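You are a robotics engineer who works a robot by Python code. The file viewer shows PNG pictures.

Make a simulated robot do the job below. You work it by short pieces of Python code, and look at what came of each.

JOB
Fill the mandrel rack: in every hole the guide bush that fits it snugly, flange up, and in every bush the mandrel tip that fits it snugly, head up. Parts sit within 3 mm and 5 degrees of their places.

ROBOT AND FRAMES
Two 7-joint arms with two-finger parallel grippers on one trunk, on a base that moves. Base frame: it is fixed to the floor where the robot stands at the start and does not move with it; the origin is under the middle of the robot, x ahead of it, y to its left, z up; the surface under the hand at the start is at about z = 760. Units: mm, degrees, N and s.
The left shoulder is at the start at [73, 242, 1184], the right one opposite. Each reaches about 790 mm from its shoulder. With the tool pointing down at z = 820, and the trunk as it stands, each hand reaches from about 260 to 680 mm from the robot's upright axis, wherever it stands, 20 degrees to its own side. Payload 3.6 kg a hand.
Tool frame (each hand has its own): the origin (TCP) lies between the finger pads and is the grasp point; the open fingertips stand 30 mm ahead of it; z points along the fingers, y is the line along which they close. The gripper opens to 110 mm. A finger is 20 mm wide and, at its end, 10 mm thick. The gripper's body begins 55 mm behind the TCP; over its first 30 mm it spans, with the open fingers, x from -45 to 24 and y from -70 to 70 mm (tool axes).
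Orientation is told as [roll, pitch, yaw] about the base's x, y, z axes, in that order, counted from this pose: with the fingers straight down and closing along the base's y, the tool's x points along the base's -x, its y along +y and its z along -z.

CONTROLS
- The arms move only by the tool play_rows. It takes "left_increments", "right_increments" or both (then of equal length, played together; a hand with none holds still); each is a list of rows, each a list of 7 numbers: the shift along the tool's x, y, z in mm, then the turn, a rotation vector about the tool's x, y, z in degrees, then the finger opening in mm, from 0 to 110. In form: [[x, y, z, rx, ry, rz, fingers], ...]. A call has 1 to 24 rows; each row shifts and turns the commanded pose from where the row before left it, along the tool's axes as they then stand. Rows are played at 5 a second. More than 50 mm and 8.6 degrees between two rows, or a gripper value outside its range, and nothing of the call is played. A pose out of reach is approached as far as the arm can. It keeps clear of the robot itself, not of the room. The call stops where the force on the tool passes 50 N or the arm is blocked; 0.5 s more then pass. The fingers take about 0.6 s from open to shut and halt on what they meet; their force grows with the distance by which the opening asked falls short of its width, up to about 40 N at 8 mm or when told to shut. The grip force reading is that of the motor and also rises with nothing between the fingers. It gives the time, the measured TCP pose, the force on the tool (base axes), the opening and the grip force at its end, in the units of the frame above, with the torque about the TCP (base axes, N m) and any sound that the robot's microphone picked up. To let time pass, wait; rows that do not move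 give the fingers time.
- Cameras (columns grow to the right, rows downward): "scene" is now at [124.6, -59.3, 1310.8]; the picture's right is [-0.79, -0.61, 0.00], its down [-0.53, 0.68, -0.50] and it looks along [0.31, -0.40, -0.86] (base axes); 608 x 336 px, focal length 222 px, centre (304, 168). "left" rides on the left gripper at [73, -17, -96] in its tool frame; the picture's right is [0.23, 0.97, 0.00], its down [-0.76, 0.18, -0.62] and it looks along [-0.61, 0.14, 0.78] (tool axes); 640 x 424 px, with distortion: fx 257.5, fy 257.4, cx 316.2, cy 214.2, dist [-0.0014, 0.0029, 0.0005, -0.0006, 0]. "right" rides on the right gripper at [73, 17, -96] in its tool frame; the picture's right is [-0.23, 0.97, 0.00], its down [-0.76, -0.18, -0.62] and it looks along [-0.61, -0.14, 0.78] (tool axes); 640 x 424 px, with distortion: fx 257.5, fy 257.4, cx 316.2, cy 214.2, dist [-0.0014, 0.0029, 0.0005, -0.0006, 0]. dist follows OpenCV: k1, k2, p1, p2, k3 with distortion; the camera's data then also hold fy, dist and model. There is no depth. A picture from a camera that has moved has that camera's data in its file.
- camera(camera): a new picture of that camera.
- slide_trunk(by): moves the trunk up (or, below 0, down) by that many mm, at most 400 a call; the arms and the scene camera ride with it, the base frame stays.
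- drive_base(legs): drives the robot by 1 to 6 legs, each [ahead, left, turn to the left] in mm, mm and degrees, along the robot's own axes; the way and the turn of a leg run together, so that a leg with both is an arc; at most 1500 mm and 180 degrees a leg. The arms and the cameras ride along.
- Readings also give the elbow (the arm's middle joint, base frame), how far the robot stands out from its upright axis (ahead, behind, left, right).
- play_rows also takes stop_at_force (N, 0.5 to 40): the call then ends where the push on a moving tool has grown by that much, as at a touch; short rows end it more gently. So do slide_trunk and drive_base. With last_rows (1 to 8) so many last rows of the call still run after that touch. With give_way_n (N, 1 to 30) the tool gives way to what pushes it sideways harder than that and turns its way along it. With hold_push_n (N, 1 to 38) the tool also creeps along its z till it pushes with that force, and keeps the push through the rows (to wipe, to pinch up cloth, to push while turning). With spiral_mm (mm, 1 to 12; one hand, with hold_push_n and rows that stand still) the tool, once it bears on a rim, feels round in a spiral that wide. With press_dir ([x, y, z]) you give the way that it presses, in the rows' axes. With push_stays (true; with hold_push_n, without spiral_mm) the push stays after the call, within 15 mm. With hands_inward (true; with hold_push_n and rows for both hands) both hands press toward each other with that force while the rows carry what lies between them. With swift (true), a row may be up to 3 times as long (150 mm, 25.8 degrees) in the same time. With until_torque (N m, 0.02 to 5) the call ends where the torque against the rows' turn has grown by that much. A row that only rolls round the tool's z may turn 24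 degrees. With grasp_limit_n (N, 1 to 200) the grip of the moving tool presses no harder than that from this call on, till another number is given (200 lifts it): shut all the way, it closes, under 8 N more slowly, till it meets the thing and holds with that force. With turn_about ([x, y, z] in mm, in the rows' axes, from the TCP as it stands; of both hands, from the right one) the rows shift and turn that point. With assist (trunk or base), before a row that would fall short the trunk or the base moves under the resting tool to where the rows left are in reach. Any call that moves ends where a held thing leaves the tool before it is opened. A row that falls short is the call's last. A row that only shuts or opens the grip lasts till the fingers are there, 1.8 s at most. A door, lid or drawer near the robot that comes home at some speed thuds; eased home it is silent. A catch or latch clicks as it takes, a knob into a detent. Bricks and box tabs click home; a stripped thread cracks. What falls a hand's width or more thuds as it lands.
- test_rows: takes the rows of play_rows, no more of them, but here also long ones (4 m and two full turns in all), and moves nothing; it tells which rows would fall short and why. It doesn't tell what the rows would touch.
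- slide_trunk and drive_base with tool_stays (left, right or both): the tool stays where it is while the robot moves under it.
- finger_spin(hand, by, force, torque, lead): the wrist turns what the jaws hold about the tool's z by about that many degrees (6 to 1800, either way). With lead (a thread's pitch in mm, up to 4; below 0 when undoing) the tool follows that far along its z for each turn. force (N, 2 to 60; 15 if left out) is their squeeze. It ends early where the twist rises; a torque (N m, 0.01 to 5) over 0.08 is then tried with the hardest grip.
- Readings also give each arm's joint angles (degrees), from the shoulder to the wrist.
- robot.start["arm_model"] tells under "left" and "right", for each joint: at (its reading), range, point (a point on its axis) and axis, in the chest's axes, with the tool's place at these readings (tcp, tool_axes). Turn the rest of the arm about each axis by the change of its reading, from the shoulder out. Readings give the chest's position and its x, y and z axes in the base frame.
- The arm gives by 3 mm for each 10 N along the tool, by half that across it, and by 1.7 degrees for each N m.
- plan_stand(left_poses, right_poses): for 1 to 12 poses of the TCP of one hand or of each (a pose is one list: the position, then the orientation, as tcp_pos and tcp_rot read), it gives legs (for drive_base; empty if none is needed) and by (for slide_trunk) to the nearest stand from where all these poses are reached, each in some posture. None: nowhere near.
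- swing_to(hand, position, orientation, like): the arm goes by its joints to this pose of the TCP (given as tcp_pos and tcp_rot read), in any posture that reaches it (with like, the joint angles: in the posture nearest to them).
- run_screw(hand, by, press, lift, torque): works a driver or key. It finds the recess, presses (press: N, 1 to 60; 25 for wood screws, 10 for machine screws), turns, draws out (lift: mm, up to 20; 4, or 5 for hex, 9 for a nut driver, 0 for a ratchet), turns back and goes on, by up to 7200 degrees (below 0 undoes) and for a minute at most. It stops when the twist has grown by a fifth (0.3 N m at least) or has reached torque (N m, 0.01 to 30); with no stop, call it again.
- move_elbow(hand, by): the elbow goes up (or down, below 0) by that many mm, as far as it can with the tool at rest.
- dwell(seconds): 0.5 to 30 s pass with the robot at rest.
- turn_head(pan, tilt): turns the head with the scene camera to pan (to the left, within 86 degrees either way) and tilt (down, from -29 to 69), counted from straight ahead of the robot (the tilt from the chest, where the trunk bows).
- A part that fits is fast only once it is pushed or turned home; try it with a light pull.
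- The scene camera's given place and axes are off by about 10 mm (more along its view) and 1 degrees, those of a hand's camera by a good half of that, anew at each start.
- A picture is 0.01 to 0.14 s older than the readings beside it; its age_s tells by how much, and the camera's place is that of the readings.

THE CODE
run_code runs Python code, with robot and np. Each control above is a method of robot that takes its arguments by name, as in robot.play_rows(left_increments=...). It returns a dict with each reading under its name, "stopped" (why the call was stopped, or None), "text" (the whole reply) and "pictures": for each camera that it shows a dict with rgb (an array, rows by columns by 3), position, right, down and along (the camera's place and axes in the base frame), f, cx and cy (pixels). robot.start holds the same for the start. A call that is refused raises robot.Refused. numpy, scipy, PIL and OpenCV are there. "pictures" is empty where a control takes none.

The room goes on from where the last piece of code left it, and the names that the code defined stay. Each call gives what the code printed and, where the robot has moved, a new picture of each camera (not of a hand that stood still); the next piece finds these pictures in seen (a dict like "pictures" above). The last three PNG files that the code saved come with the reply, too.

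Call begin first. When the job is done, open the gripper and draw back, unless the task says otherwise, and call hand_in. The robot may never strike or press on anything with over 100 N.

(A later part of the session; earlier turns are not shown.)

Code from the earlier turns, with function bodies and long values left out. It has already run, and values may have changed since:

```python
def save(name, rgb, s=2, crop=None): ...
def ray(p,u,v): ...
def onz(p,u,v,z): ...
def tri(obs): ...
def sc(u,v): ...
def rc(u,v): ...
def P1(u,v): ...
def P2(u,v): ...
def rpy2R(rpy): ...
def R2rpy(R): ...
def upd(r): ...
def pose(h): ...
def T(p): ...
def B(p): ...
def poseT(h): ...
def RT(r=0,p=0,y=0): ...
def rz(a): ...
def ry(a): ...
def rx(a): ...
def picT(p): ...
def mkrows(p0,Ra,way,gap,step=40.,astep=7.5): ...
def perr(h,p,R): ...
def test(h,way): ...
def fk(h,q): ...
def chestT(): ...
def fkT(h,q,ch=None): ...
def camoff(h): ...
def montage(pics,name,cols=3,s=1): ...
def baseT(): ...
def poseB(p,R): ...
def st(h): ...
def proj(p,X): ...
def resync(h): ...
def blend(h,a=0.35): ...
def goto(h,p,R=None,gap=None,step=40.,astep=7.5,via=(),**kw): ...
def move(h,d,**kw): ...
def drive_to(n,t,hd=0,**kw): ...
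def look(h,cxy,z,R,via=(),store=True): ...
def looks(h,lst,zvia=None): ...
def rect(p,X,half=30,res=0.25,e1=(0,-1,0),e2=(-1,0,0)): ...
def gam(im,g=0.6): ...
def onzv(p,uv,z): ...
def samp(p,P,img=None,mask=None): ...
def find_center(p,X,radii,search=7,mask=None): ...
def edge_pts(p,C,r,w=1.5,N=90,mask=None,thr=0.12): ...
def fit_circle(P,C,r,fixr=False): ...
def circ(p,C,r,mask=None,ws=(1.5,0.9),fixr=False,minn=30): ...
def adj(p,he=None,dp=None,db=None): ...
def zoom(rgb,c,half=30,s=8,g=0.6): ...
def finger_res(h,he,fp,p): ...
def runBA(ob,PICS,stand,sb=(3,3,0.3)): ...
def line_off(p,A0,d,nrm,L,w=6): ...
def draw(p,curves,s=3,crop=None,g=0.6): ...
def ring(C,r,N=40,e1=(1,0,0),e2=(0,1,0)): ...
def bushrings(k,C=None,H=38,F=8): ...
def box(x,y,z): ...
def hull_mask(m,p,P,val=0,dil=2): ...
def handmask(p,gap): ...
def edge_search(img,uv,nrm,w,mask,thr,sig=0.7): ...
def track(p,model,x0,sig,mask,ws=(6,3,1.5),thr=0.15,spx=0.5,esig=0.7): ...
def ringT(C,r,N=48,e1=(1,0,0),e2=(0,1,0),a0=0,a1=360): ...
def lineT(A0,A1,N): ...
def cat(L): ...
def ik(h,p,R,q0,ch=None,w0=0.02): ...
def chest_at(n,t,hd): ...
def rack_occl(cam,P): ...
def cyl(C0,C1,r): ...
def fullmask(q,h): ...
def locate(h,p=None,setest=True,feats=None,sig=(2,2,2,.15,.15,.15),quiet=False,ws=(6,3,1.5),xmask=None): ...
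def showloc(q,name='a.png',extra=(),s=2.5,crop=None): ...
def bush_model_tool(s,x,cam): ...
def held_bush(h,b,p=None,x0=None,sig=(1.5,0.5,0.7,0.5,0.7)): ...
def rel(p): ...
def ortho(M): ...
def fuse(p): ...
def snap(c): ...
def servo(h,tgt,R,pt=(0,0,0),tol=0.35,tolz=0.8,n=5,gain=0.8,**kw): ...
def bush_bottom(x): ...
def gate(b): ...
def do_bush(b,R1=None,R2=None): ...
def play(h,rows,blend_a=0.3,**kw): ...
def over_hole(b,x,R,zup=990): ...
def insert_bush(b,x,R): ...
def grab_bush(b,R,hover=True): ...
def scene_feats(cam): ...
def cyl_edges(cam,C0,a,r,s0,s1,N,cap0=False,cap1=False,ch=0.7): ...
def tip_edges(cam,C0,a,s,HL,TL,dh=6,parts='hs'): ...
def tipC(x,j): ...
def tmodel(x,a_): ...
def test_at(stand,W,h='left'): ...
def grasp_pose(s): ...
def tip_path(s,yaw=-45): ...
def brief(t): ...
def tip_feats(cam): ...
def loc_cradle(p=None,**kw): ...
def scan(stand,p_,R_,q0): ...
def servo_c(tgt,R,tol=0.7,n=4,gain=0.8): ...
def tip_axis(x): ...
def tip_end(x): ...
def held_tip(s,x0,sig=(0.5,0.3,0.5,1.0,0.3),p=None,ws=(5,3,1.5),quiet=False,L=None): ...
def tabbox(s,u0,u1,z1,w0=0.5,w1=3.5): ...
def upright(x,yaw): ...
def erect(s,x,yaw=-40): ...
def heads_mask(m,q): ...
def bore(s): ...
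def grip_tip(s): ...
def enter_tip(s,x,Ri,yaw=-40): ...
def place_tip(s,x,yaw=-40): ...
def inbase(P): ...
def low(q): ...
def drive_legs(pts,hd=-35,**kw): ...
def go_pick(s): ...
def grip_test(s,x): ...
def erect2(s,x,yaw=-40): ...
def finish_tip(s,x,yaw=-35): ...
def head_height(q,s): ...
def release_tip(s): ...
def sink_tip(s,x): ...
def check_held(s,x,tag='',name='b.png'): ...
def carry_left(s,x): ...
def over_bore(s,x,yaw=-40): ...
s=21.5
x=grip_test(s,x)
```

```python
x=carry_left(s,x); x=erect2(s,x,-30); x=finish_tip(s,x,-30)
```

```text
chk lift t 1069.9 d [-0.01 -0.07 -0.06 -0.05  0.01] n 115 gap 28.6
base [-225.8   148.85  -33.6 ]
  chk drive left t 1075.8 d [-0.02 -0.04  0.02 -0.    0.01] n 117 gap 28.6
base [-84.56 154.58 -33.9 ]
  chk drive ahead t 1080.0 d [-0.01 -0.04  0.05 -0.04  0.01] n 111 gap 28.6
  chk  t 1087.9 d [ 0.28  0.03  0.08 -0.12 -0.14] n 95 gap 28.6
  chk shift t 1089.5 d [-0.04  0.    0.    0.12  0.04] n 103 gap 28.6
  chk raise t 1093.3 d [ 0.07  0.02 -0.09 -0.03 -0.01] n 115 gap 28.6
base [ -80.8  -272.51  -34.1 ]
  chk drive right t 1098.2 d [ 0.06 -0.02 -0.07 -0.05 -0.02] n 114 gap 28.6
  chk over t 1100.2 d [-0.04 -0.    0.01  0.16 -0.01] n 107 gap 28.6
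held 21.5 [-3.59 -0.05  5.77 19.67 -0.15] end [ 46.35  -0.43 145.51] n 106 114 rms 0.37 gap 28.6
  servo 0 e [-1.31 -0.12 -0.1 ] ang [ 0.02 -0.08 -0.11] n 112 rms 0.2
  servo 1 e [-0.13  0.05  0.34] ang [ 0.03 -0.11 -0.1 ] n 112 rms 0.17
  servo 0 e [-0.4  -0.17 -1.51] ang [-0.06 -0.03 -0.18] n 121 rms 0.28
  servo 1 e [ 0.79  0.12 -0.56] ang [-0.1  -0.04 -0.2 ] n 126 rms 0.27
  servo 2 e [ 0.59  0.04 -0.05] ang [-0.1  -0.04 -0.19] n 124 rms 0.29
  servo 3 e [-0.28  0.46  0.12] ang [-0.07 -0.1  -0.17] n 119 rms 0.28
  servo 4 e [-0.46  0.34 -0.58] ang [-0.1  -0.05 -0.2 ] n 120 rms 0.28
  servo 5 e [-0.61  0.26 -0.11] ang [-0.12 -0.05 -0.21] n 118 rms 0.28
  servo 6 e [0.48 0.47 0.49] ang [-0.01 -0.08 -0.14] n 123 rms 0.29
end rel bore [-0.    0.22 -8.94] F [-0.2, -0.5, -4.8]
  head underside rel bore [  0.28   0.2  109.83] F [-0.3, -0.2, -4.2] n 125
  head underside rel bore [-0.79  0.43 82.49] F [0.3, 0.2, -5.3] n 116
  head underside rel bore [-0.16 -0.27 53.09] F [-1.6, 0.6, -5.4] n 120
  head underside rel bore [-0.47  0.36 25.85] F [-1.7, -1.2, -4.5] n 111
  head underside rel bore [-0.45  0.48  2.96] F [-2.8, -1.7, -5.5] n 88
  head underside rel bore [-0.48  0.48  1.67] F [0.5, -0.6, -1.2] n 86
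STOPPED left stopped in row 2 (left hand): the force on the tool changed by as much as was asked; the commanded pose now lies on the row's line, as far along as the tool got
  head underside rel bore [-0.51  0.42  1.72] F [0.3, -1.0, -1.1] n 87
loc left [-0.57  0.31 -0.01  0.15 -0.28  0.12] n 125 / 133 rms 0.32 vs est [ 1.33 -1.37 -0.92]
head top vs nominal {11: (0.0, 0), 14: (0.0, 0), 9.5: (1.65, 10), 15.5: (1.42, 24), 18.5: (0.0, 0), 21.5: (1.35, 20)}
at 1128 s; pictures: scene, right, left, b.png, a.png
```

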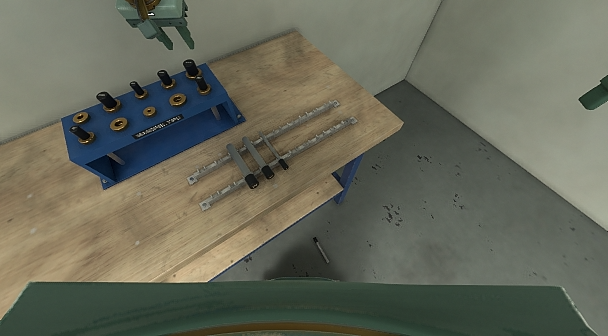

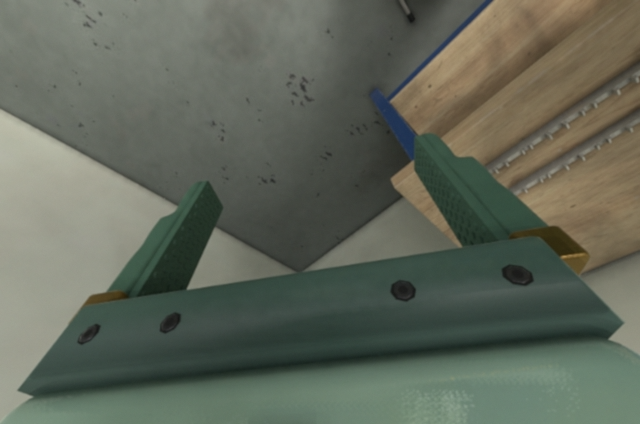

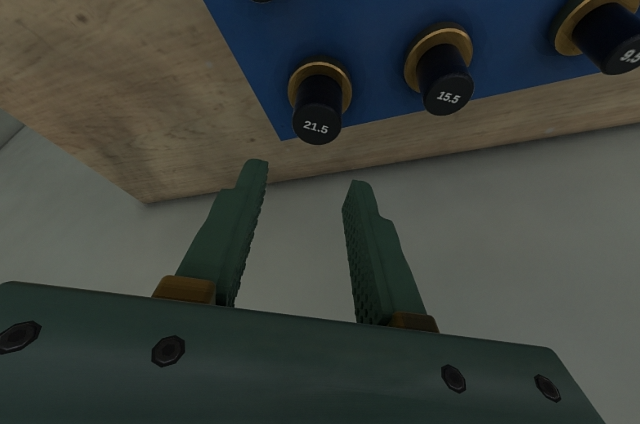

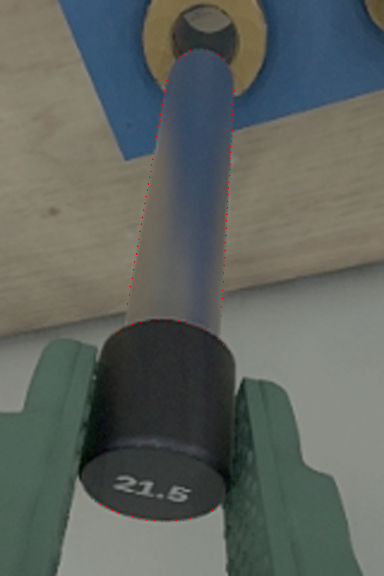

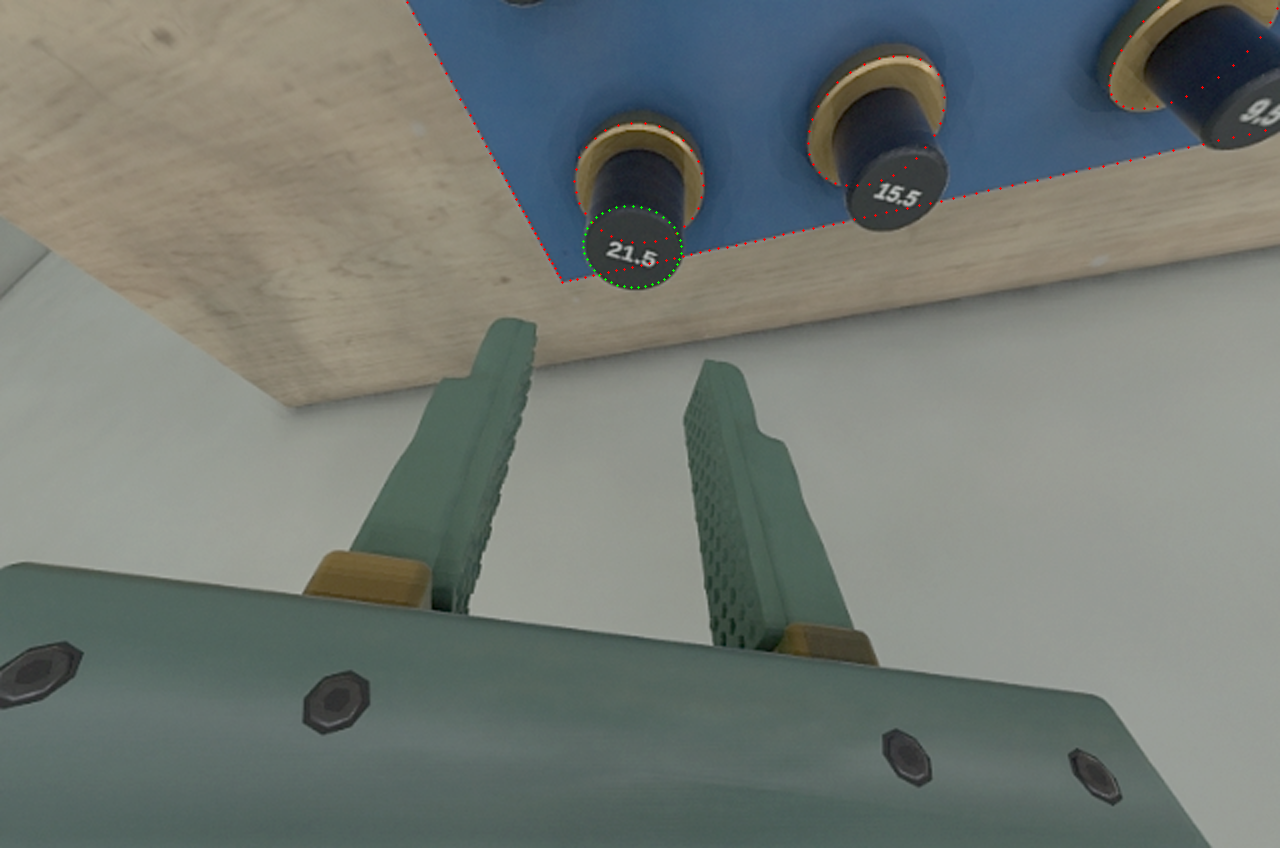

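```python
s=8
q=go_pick(s); x=grip_tip(s); x=grip_test(s,x)
```

```text
base [-236.15 -401.07  -34.  ]
[76.1, 29.7, -119.4, 108.0, 57.7, -141.6, 8.2]
loc left [-0.07  0.27 -0.17 -0.02 -0.34  0.03] n 256 / 275 rms 0.36 vs est [ 0.31 -0.4   0.54]
  servo 0 e [ 1.6  -0.89 -1.25] ang [-0.13 -0.13 -0.32] n 262 rms 0.38
  servo 1 e [-0.33  0.59  0.18] ang [-0.13 -0.13 -0.31] n 260 rms 0.38
  servo 0 e [ 0.75 -1.15  0.93] ang [0.05 0.27 0.13] n 236 rms 0.42
  servo 1 e [0.87 0.06 0.35] ang [0.04 0.32 0.11] n 233 rms 0.42
  servo 2 e [-0.21 -0.27 -0.77] ang [0.06 0.36 0.11] n 238 rms 0.41
  servo 3 e [0.86 0.61 0.17] ang [0.07 0.31 0.12] n 241 rms 0.42
  servo 4 e [-1.09  0.41  0.44] ang [0.07 0.31 0.14] n 237 rms 0.41
F [-0.4, 0.2, -0.4]
gap 15.1 head 15 grip 40.1 F [0.6, -1.6, -0.1] [0.04, 0.01, 0.02]
loc left [-0.84  0.03  0.78  0.02 -0.3  -0.08] n 220 / 249 rms 0.43 vs est [-0.81  0.2   0.91]
by scene [-4.65 -0.23  5.62] 19.88562129507224 -0.12453181688582393
held 8 [-4.28  0.09  5.18 19.66 -0.36] end [ 45.64  -0.85 144.93] n 102 108 rms 0.31 gap 15.1
F [0.03, -0.08, -0.63] [0.03, 0.05, 0.03] gap 15.1
held 8 [-4.    0.07  4.77 19.55 -0.32] end [ 45.65  -0.77 144.61] n 104 109 rms 0.28 gap 15.1
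F [-0.36, 0.06, -0.79] [0.0, 0.06, 0.0] gap 15.1
held 8 [-3.82  0.03  4.49 19.46 -0.26] end [ 45.61  -0.64 144.41] n 99 105 rms 0.32 gap 15.1
  chk  t 1168.7 d [ 0.09 -0.   -0.12 -0.05  0.13] n 104 gap 15.1
at 1169 s; pictures: scene, right, left, a.png, b.png
```

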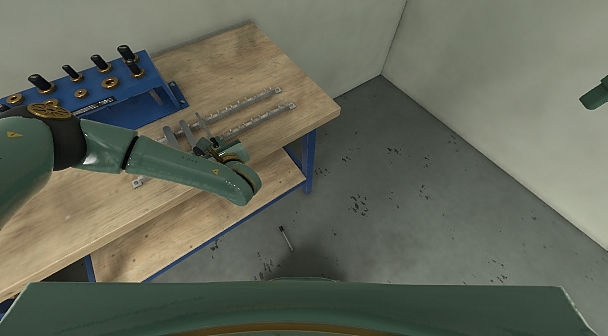

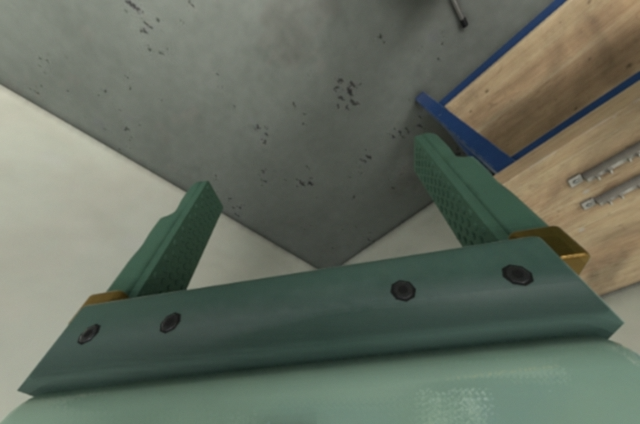

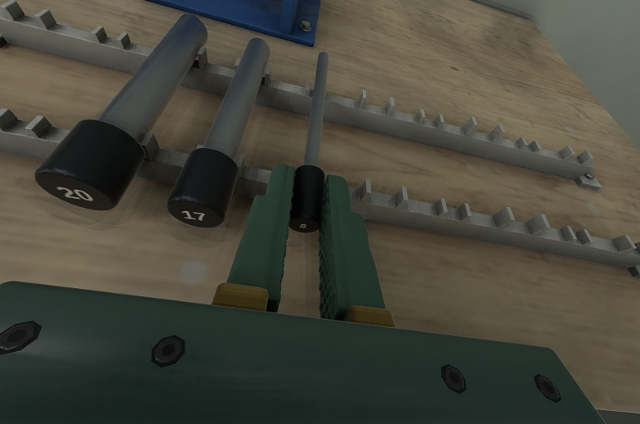

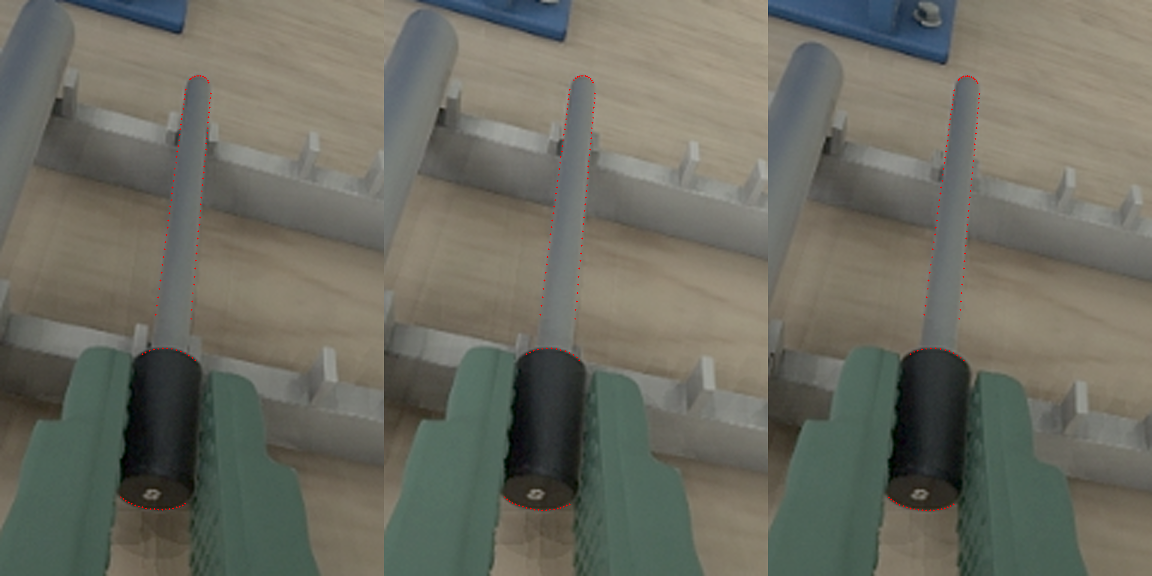

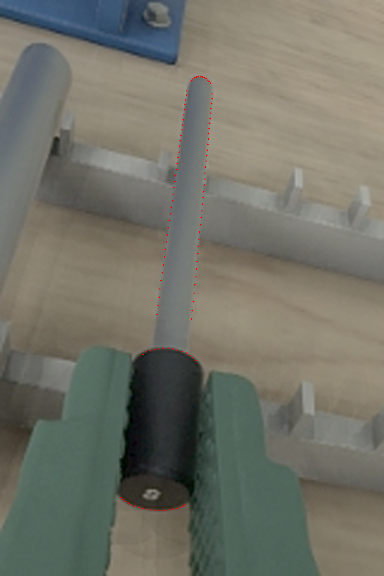

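```python
x=carry_left(s,x); x=erect2(s,x,-35); x=finish_tip(s,x,-35)
```

```text
chk lift t 1171.5 d [-0.01 -0.13 -0.04  0.01  0.01] n 101 gap 15.1
base [-238.88  133.43  -33.8 ]
  chk drive left t 1176.4 d [ 0.09 -0.04 -0.11 -0.06  0.11] n 111 gap 15.1
base [-86.51 131.9  -33.9 ]
  chk drive ahead t 1180.9 d [-0.09 -0.    0.14  0.04  0.03] n 107 gap 15.1
  chk  t 1188.8 d [ 0.13 -0.02  0.2   0.06  0.01] n 109 gap 15.1
  chk shift t 1190.2 d [-0.01  0.    0.01  0.   -0.  ] n 104 gap 15.1
  chk raise t 1194.1 d [ 0.14 -0.03 -0.22 -0.07 -0.02] n 110 gap 15.1
base [ -76.93 -251.64  -34.3 ]
  chk drive right t 1198.4 d [ 0.15  0.01 -0.17 -0.1  -0.  ] n 99 gap 15.1
  chk over t 1200.9 d [ 0.02 -0.02 -0.03  0.08 -0.02] n 106 gap 15.1
held 8 [-3.31 -0.23  4.14 19.36 -0.01] end [ 45.89  -0.25 144.15] n 104 106 rms 0.21 gap 15.1
  servo 0 e [1.31 0.43 0.56] ang [-0.09 -0.16 -0.09] n 309 rms 0.3
  servo 1 e [-0.57  0.46  0.39] ang [-0.1  -0.16 -0.09] n 313 rms 0.31
  servo 0 e [-0.67 -0.73 -0.53] ang [ 0.14  0.22 -0.1 ] n 309 rms 0.35
  servo 1 e [-0.69 -0.66 -0.52] ang [ 0.14  0.23 -0.09] n 313 rms 0.34
  servo 2 e [0.84 0.79 0.32] ang [ 0.12  0.21 -0.09] n 326 rms 0.32
  servo 3 e [ 0.08 -0.07 -0.13] ang [ 0.14  0.23 -0.11] n 310 rms 0.33
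end rel bore [-0.46 -0.12 -8.24] F [0.6, 0.4, -0.7]
  head underside rel bore [ -0.95   0.12 110.68] F [0.8, 0.0, -1.2] n 333
  head underside rel bore [-0.21 -0.49 83.19] F [0.3, -0.4, -0.9] n 302
  head underside rel bore [-1.18 -0.21 54.2 ] F [0.8, -0.2, -1.4] n 279
  head underside rel bore [ 0.14 -0.02 27.31] F [-0.8, 0.6, -1.6] n 278
  head underside rel bore [-0.16 -0.42  3.78] F [-0.1, 1.6, -0.1] n 238
STOPPED left stopped in row 3 (left hand): the force on the tool changed by as much as was asked; the commanded pose now lies on the row's line, as far along as the tool got
  head underside rel bore [0.28 0.18 1.42] F [-0.9, 0.4, 1.0] n 231
loc left [ 0.18  0.63  0.13 -0.01 -0.26  0.08] n 311 / 359 rms 0.43 vs est [ 0.14 -0.6  -0.1 ]
head top vs nominal {11: (0.0, 0), 14: (0.94, 21), 9.5: (0.0, 0), 15.5: (1.36, 10), 18.5: (1.05, 24), 21.5: (0.94, 11), 8: (1.63, 24)}
at 1226 s; pictures: scene, right, left, b.png, a.png
```

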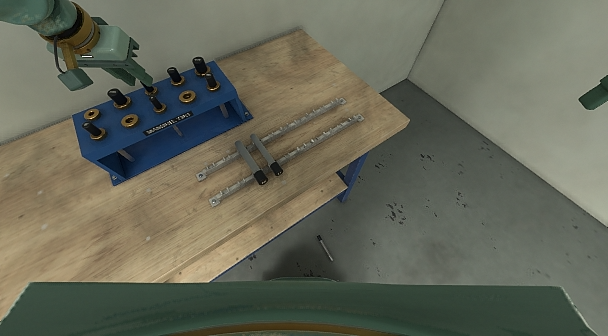

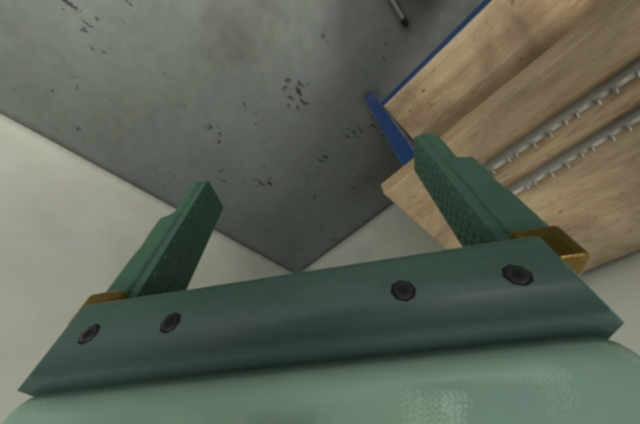

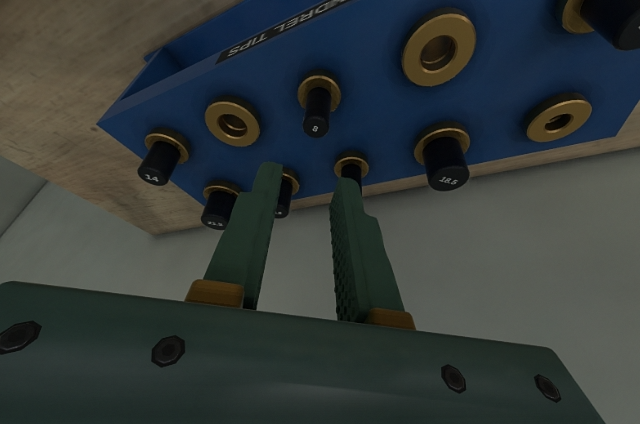

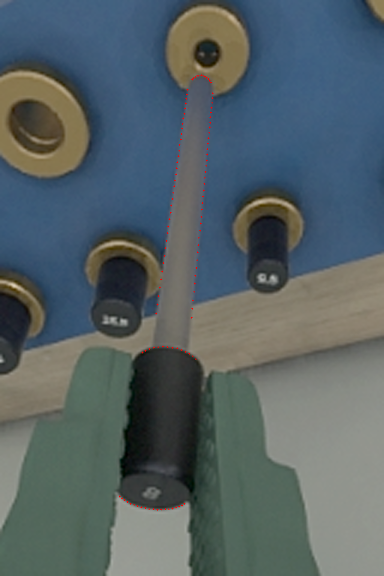

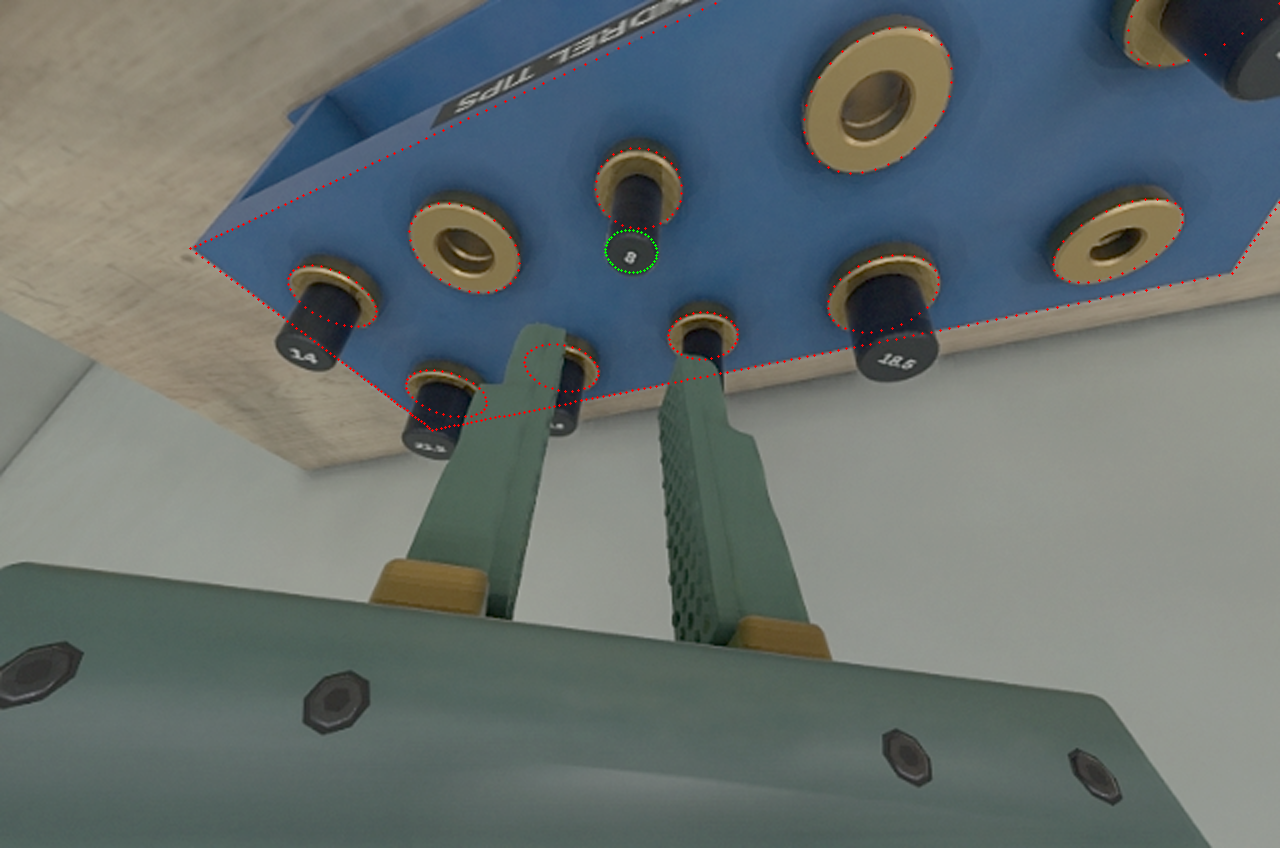

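```python
s=17; q=go_pick(s); x=grip_tip(s); x=grip_test(s,x); print(x)
```

```text
base [-237.06 -353.44  -34.  ]
[79.6, 27.0, -123.5, 107.6, 62.9, -142.2, 12.3]
loc left [ 0.23 -0.53  0.63  0.01 -0.17  0.02] n 150 / 161 rms 0.36 vs est [-0.11 -1.41 -0.15]
  servo 0 e [ 0.22 -0.64  0.35] ang [-0.12  0.1   0.21] n 160 rms 0.37
  servo 0 e [ 2.38 -0.07 -0.86] ang [-0.1   0.11  0.23] n 149 rms 0.42
  servo 1 e [ 0.68 -0.12  0.61] ang [-0.13  0.11  0.25] n 151 rms 0.45
  servo 2 e [-1.02 -0.03  0.12] ang [-0.17  0.14  0.23] n 150 rms 0.43
  servo 3 e [ 0.2   0.51 -0.42] ang [-0.09  0.17  0.24] n 158 rms 0.4
F [-0.4, 0.3, -0.7]
gap 24.2 head 24 grip 39.5 F [-0.7, -0.4, 0.5] [-0.01, -0.06, 0.03]
loc left [-0.15 -0.68  0.36  0.09 -0.29 -0.01] n 128 / 158 rms 0.51 vs est [ 0.21 -0.12  0.37]
by scene [-4.83 -0.66  6.  ] 20.15118388934561 -0.13365870737487778
held 17 [-4.53 -0.11  6.14 20.6  -0.45] end [ 47.69  -1.26 145.04] n 87 107 rms 0.43 gap 24.2
F [-0.22, -0.23, -3.03] [0.06, 0.18, -0.06] gap 24.2
held 17 [-4.29 -0.12  6.01 19.88 -0.31] end [ 46.17  -0.92 145.56] n 100 109 rms 0.39 gap 24.2
F [-0.18, 0.37, -3.12] [0.08, 0.19, 0.0] gap 24.2
held 17 [-4.18 -0.08  5.83 19.77 -0.3 ] end [ 46.01  -0.86 145.48] n 98 111 rms 0.39 gap 24.2
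  chk  t 1263.5 d [ 0.04 -0.01 -0.05 -0.07  0.11] n 99 gap 24.2
[-4.14 -0.09  5.78 19.69 -0.19]
at 1264 s; pictures: scene, right, left, a.png, b.png
```

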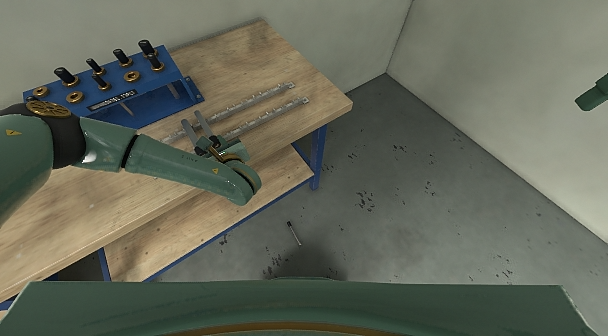

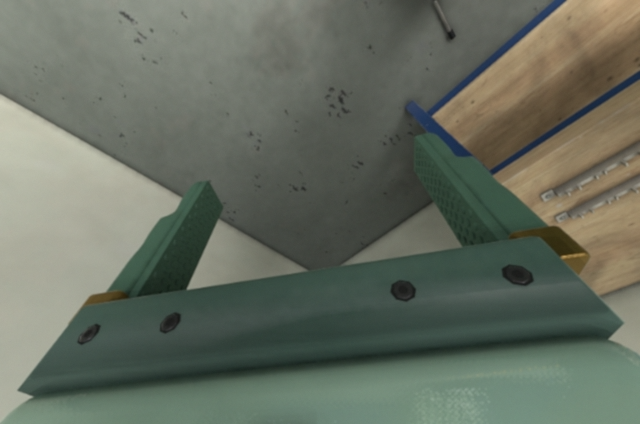

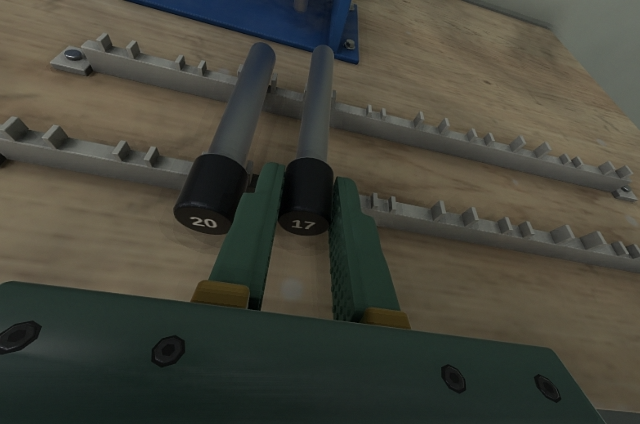

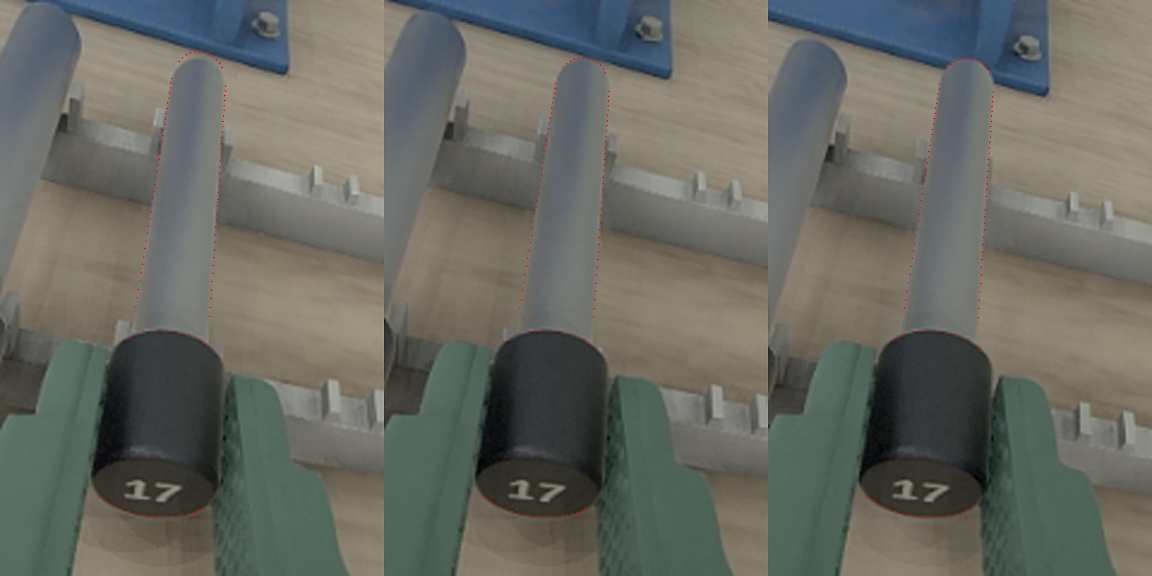

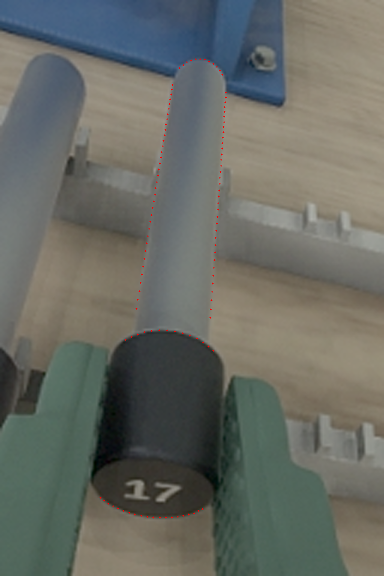

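```python
x=carry_left(s,x); x=erect2(s,x,-35); x=finish_tip(s,x,-35)
```

```text
chk lift t 1266.2 d [ 0.13  0.06 -0.25 -0.06 -0.02] n 112 gap 24.2
base [-236.68  140.79  -34.2 ]
  chk drive left t 1270.8 d [-0.1  -0.02  0.17 -0.12  0.05] n 117 gap 24.2
base [-85.4  139.03 -34.1 ]
  chk drive ahead t 1275.1 d [-0.06  0.    0.13  0.01  0.03] n 114 gap 24.2
  chk  t 1282.7 d [ 0.21 -0.04  0.12 -0.06  0.01] n 100 gap 24.2
  chk shift t 1284.2 d [ 0.03  0.01 -0.06  0.01  0.01] n 97 gap 24.2
  chk raise t 1287.8 d [ 0.1   0.02 -0.17 -0.05 -0.02] n 115 gap 24.2
base [ -90.54 -183.8   -33.9 ]
  chk drive right t 1291.9 d [ 0.05 -0.05 -0.07 -0.05 -0.  ] n 102 gap 24.2
  chk over t 1294.3 d [ 0.09 -0.07 -0.15  0.15  0.07] n 111 gap 24.2
held 17 [-3.69 -0.21  5.5  19.54 -0.06] end [ 45.94  -0.35 145.35] n 112 115 rms 0.22 gap 24.2
  servo 0 e [ 0.15 -3.36 -1.78] ang [-0.31  0.26  0.09] n 302 rms 0.29
  servo 1 e [ 0.27  0.08 -0.23] ang [-0.3   0.25  0.09] n 284 rms 0.3
  servo 0 e [ 1.32  2.61 -1.35] ang [ 0.07 -0.07  0.09] n 305 rms 0.31
  servo 1 e [-0.42  0.99 -1.06] ang [ 0.08 -0.08  0.09] n 297 rms 0.3
  servo 2 e [ 0.11 -1.1   0.18] ang [ 0.07 -0.07  0.08] n 303 rms 0.3
  servo 3 e [-0.45  0.25  0.58] ang [ 0.06 -0.08  0.1 ] n 292 rms 0.32
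  servo 4 e [-0.22 -0.32 -0.13] ang [ 0.07 -0.08  0.09] n 305 rms 0.31
  servo 5 e [-0.28 -0.32 -0.07] ang [ 0.07 -0.08  0.09] n 307 rms 0.3
  servo 6 e [-0.27 -0.28 -0.08] ang [ 0.07 -0.07  0.09] n 304 rms 0.31
end rel bore [ 0.47  0.36 -9.15] F [-0.7, -0.1, -2.9]
  head underside rel bore [  0.6    0.61 109.79] F [-0.5, 0.1, -3.1] n 314
  head underside rel bore [-0.29  0.1  82.72] F [-0.5, -1.1, -3.7] n 322
  head underside rel bore [ 0.16  0.62 54.58] F [0.3, 1.0, -4.0] n 312
  head underside rel bore [ 0.14  1.02 25.91] F [0.0, -1.1, -3.8] n 286
  head underside rel bore [0.06 0.57 3.23] F [0.6, -0.5, -2.6] n 267
STOPPED left stopped in row 3 (left hand): the force on the tool changed by as much as was asked; the commanded pose now lies on the row's line, as far along as the tool got
  head underside rel bore [-0.48  0.09  1.48] F [1.1, 1.8, 0.0] n 266
loc left [-0.45  0.46 -1.25 -0.01 -0.16  0.08] n 336 / 383 rms 0.39 vs est [-0.3   0.43 -1.83]
head top vs nominal {11: (1.14, 20), 14: (1.13, 20), 9.5: (1.57, 19), 15.5: (0.0, 0), 18.5: (0.0, 0), 21.5: (1.57, 23), 8: (1.1, 19), 17: (0.89, 21)}
at 1323 s; pictures: scene, right, left, b.png, a.png
```

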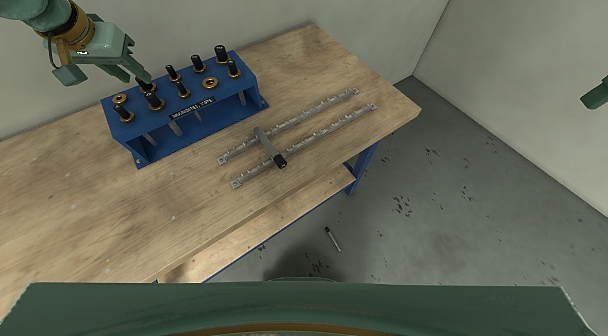

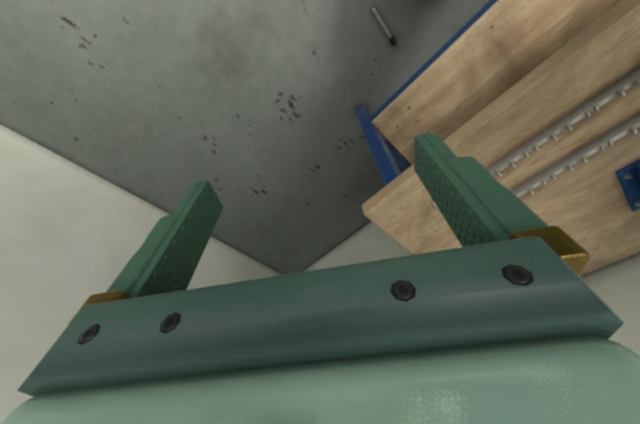

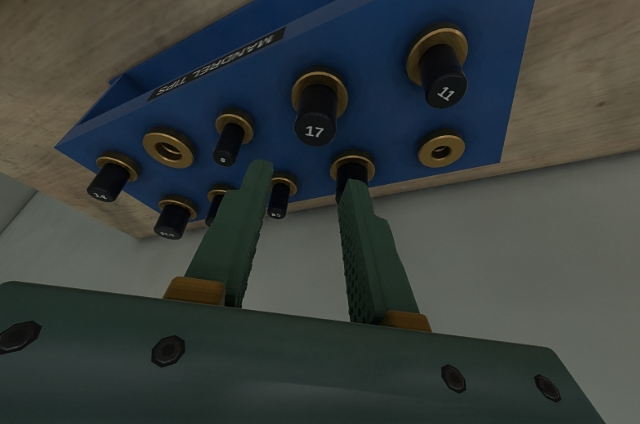

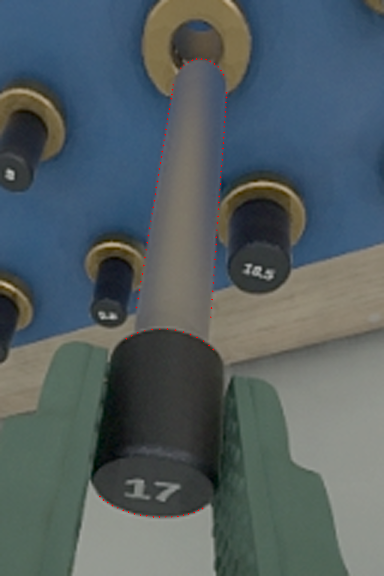

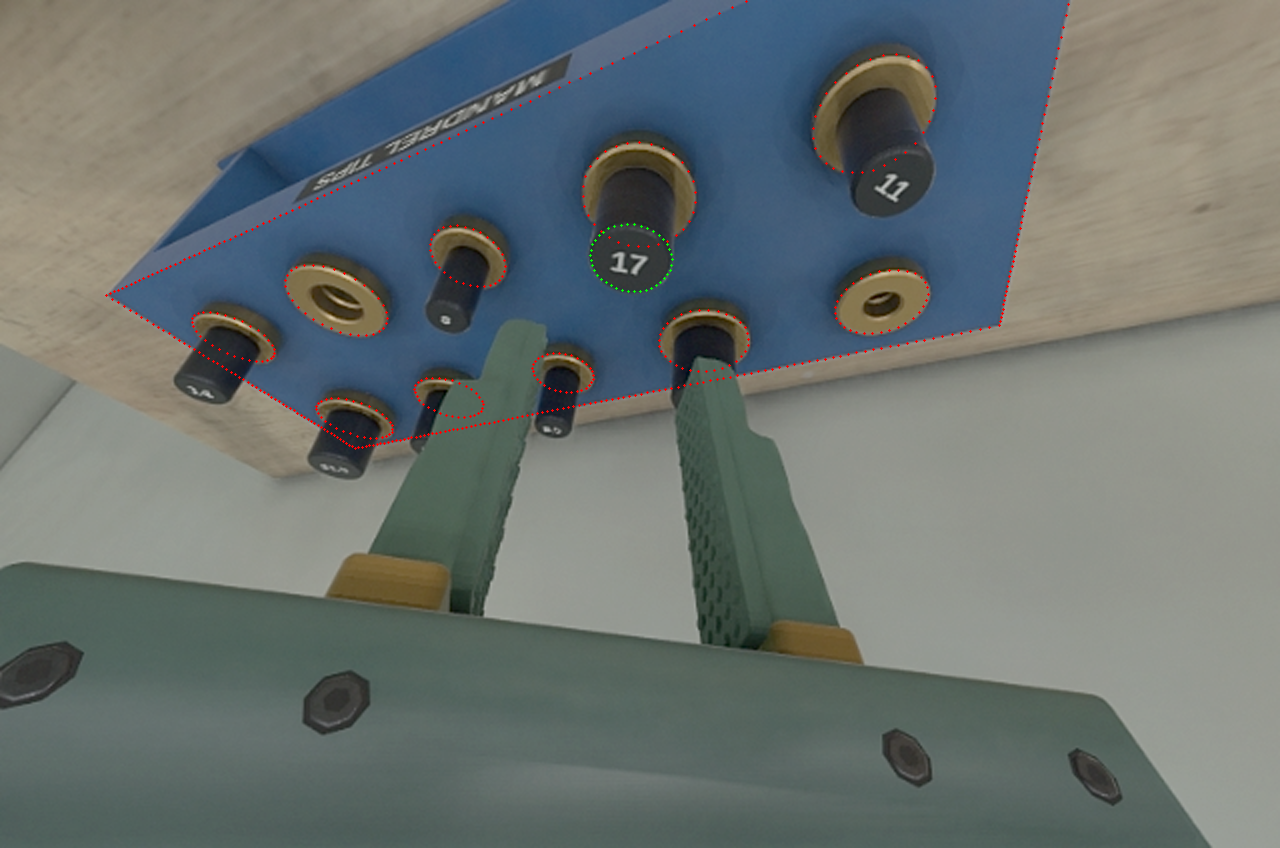

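```python
s=20; q=go_pick(s); x=grip_tip(s); x=grip_test(s,x); print(x)
```

```text
base [-239.61 -308.42  -35.5 ]
[76.4, 30.7, -120.1, 108.9, 60.7, -143.8, 11.1]
loc left [ 0.03  0.32  0.48  0.   -0.08  0.09] n 90 / 98 rms 0.38 vs est [ 1.06 -0.2   1.1 ]
  servo 0 e [0.42 2.44 0.84] ang [-0.16 -0.01  0.11] n 77 rms 0.44
  servo 1 e [-0.3   0.44  0.23] ang [-0.13  0.01  0.12] n 86 rms 0.41
  servo 0 e [ 1.3  -0.79  0.89] ang [-0.13 -0.05  0.15] n 73 rms 0.45
  servo 1 e [ 1.14 -0.47 -0.4 ] ang [-0.12  0.03  0.11] n 82 rms 0.37
  servo 2 e [-0.51 -0.42  0.1 ] ang [-0.13  0.02  0.12] n 80 rms 0.4
F [0.8, 0.4, -0.5]
gap 27.2 head 27 grip 39.9 F [-0.9, -1.1, -0.4] [-0.02, 0.08, -0.09]
loc left [-0.78  0.31 -0.3   0.   -0.08  0.13] n 61 / 74 rms 0.49 vs est [-0.45 -0.    0.54]
by scene [-4.58  0.39  5.79] 19.616694525568654 -0.17134727115644358
held 20 [-4.2  -0.05  5.42 19.38  0.08] end [ 45.05   0.17 145.41] n 94 109 rms 0.41 gap 27.2
F [-1.22, -1.67, -4.12] [0.06, 0.27, -0.04] gap 27.2
held 20 [-4.02 -0.09  5.16 19.32  0.09] end [ 45.07   0.13 145.2 ] n 96 110 rms 0.4 gap 27.2
F [-0.01, 0.24, -4.01] [0.1, 0.26, 0.02] gap 27.2
held 20 [-3.94 -0.04  5.02 19.23  0.07] end [ 44.94   0.13 145.14] n 104 111 rms 0.36 gap 27.2
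  chk  t 1361.7 d [ 0.07 -0.02 -0.08 -0.12 -0.03] n 97 gap 27.2
[-3.87 -0.06  4.94 19.11  0.03]
at 1362 s; pictures: scene, right, left, a.png, b.png
```

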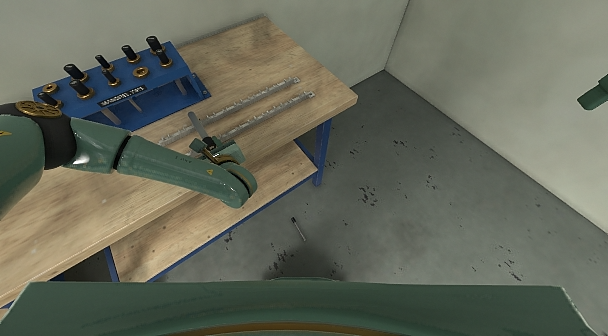

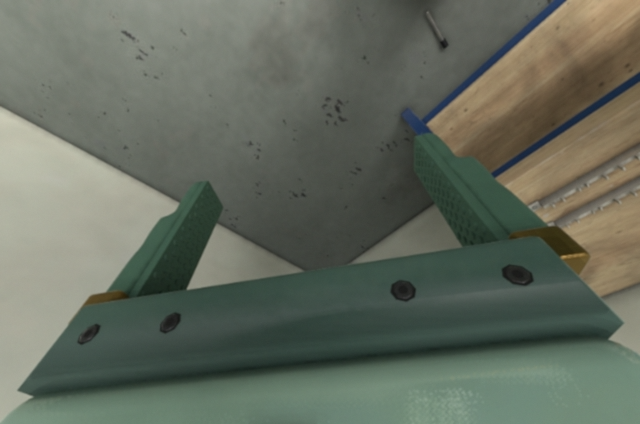

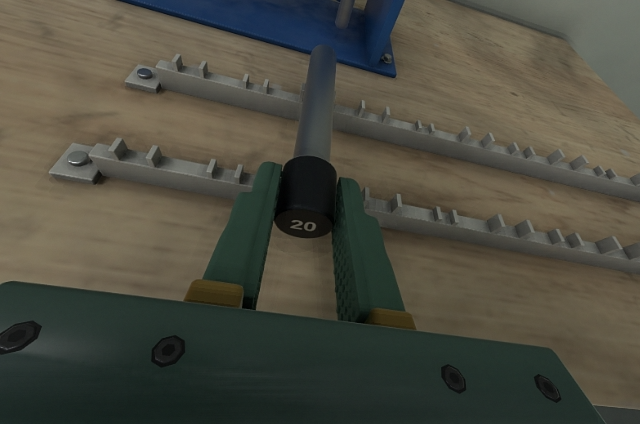

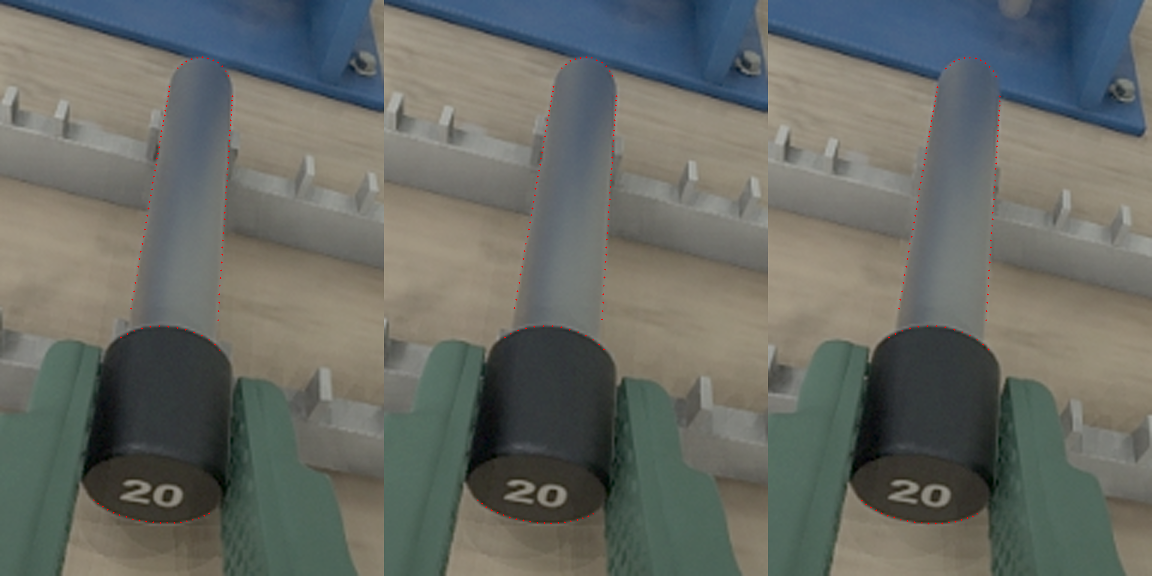

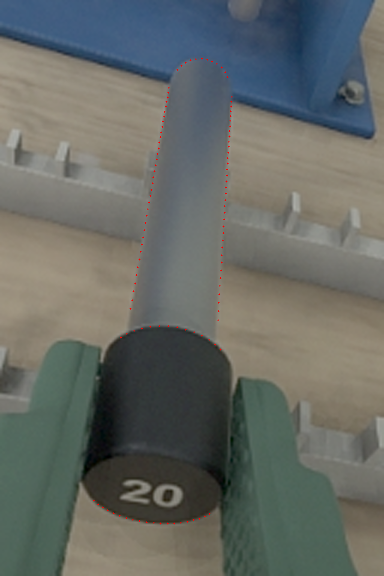

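```python
x=carry_left(s,x); x=erect2(s,x,-35); x=finish_tip(s,x,-35)
```

```text
chk lift t 1364.4 d [ 0.06  0.   -0.16  0.04 -0.06] n 115 gap 27.2
base [-241.71  141.78  -36.5 ]
  chk drive left t 1368.8 d [-0.11 -0.04  0.2  -0.11  0.06] n 117 gap 27.2
base [-84.67 143.1  -36.3 ]
  chk drive ahead t 1373.3 d [-0.02  0.02  0.05 -0.01  0.  ] n 106 gap 27.4
  chk  t 1381.6 d [ 0.07 -0.04  0.31  0.02 -0.05] n 110 gap 27.4
  chk shift t 1383.3 d [ 0.11  0.1  -0.14 -0.05 -0.11] n 101 gap 27.4
  chk raise t 1387.0 d [ 0.05 -0.06 -0.1  -0.03  0.1 ] n 116 gap 27.4
base [ -77.86 -274.45  -36.  ]
  chk drive right t 1391.8 d [ 0.05 -0.05 -0.09  0.03  0.02] n 106 gap 27.4
  chk over t 1394.0 d [ 0.07  0.   -0.12  0.08 -0.02] n 102 gap 27.4
held 20 [-3.58 -0.13  4.87 19.08 -0.03] end [ 44.94  -0.21 145.11] n 104 111 rms 0.31 gap 27.4
  servo 0 e [-0.34 -0.54  0.43] ang [0.04 0.09 0.01] n 245 rms 0.3
  servo 0 e [ 0.71  0.6  -1.78] ang [0.09 0.1  0.04] n 244 rms 0.32
  servo 1 e [-0.72  0.18 -0.73] ang [0.07 0.06 0.03] n 237 rms 0.34
  servo 2 e [ 0.78 -0.02  0.31] ang [0.08 0.08 0.04] n 236 rms 0.33
  servo 3 e [-0.06  0.34 -0.71] ang [0.09 0.08 0.04] n 240 rms 0.32
end rel bore [ 0.6   0.07 -6.42] F [-0.5, -0.6, -4.0]
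  head underside rel bore [  0.39   0.43 112.54] F [-0.3, 0.4, -4.8] n 227
  head underside rel bore [-0.04  0.33 83.  ] F [-0.5, 0.7, -4.4] n 199
  head underside rel bore [ 0.28  0.74 54.64] F [-0.2, 0.0, -4.4] n 181
  head underside rel bore [ 0.21  0.24 27.56] F [0.0, 0.0, -3.9] n 165
  head underside rel bore [ 0.34 -0.04  2.69] F [0.2, 1.6, -4.2] n 148
  head underside rel bore [0.33 0.4  1.64] F [-1.6, -1.4, 0.2] n 139
STOPPED left stopped in row 2 (left hand): the force on the tool changed by as much as was asked; the commanded pose now lies on the row's line, as far along as the tool got
  head underside rel bore [0.35 0.68 1.65] F [-3.3, -0.4, -0.7] n 142
loc left [ 0.1  -0.28  0.57  0.01 -0.12  0.08] n 210 / 260 rms 0.48 vs est [ 0.01 -0.15 -1.69]
head top vs nominal {11: (0.0, 0), 14: (1.29, 18), 9.5: (1.62, 24), 15.5: (0.0, 0), 18.5: (1.33, 24), 21.5: (1.58, 18), 8: (1.76, 22), 17: (0.0, 0), 20: (1.21, 16)}
at 1421 s; pictures: scene, right, left, b.png, a.png
```

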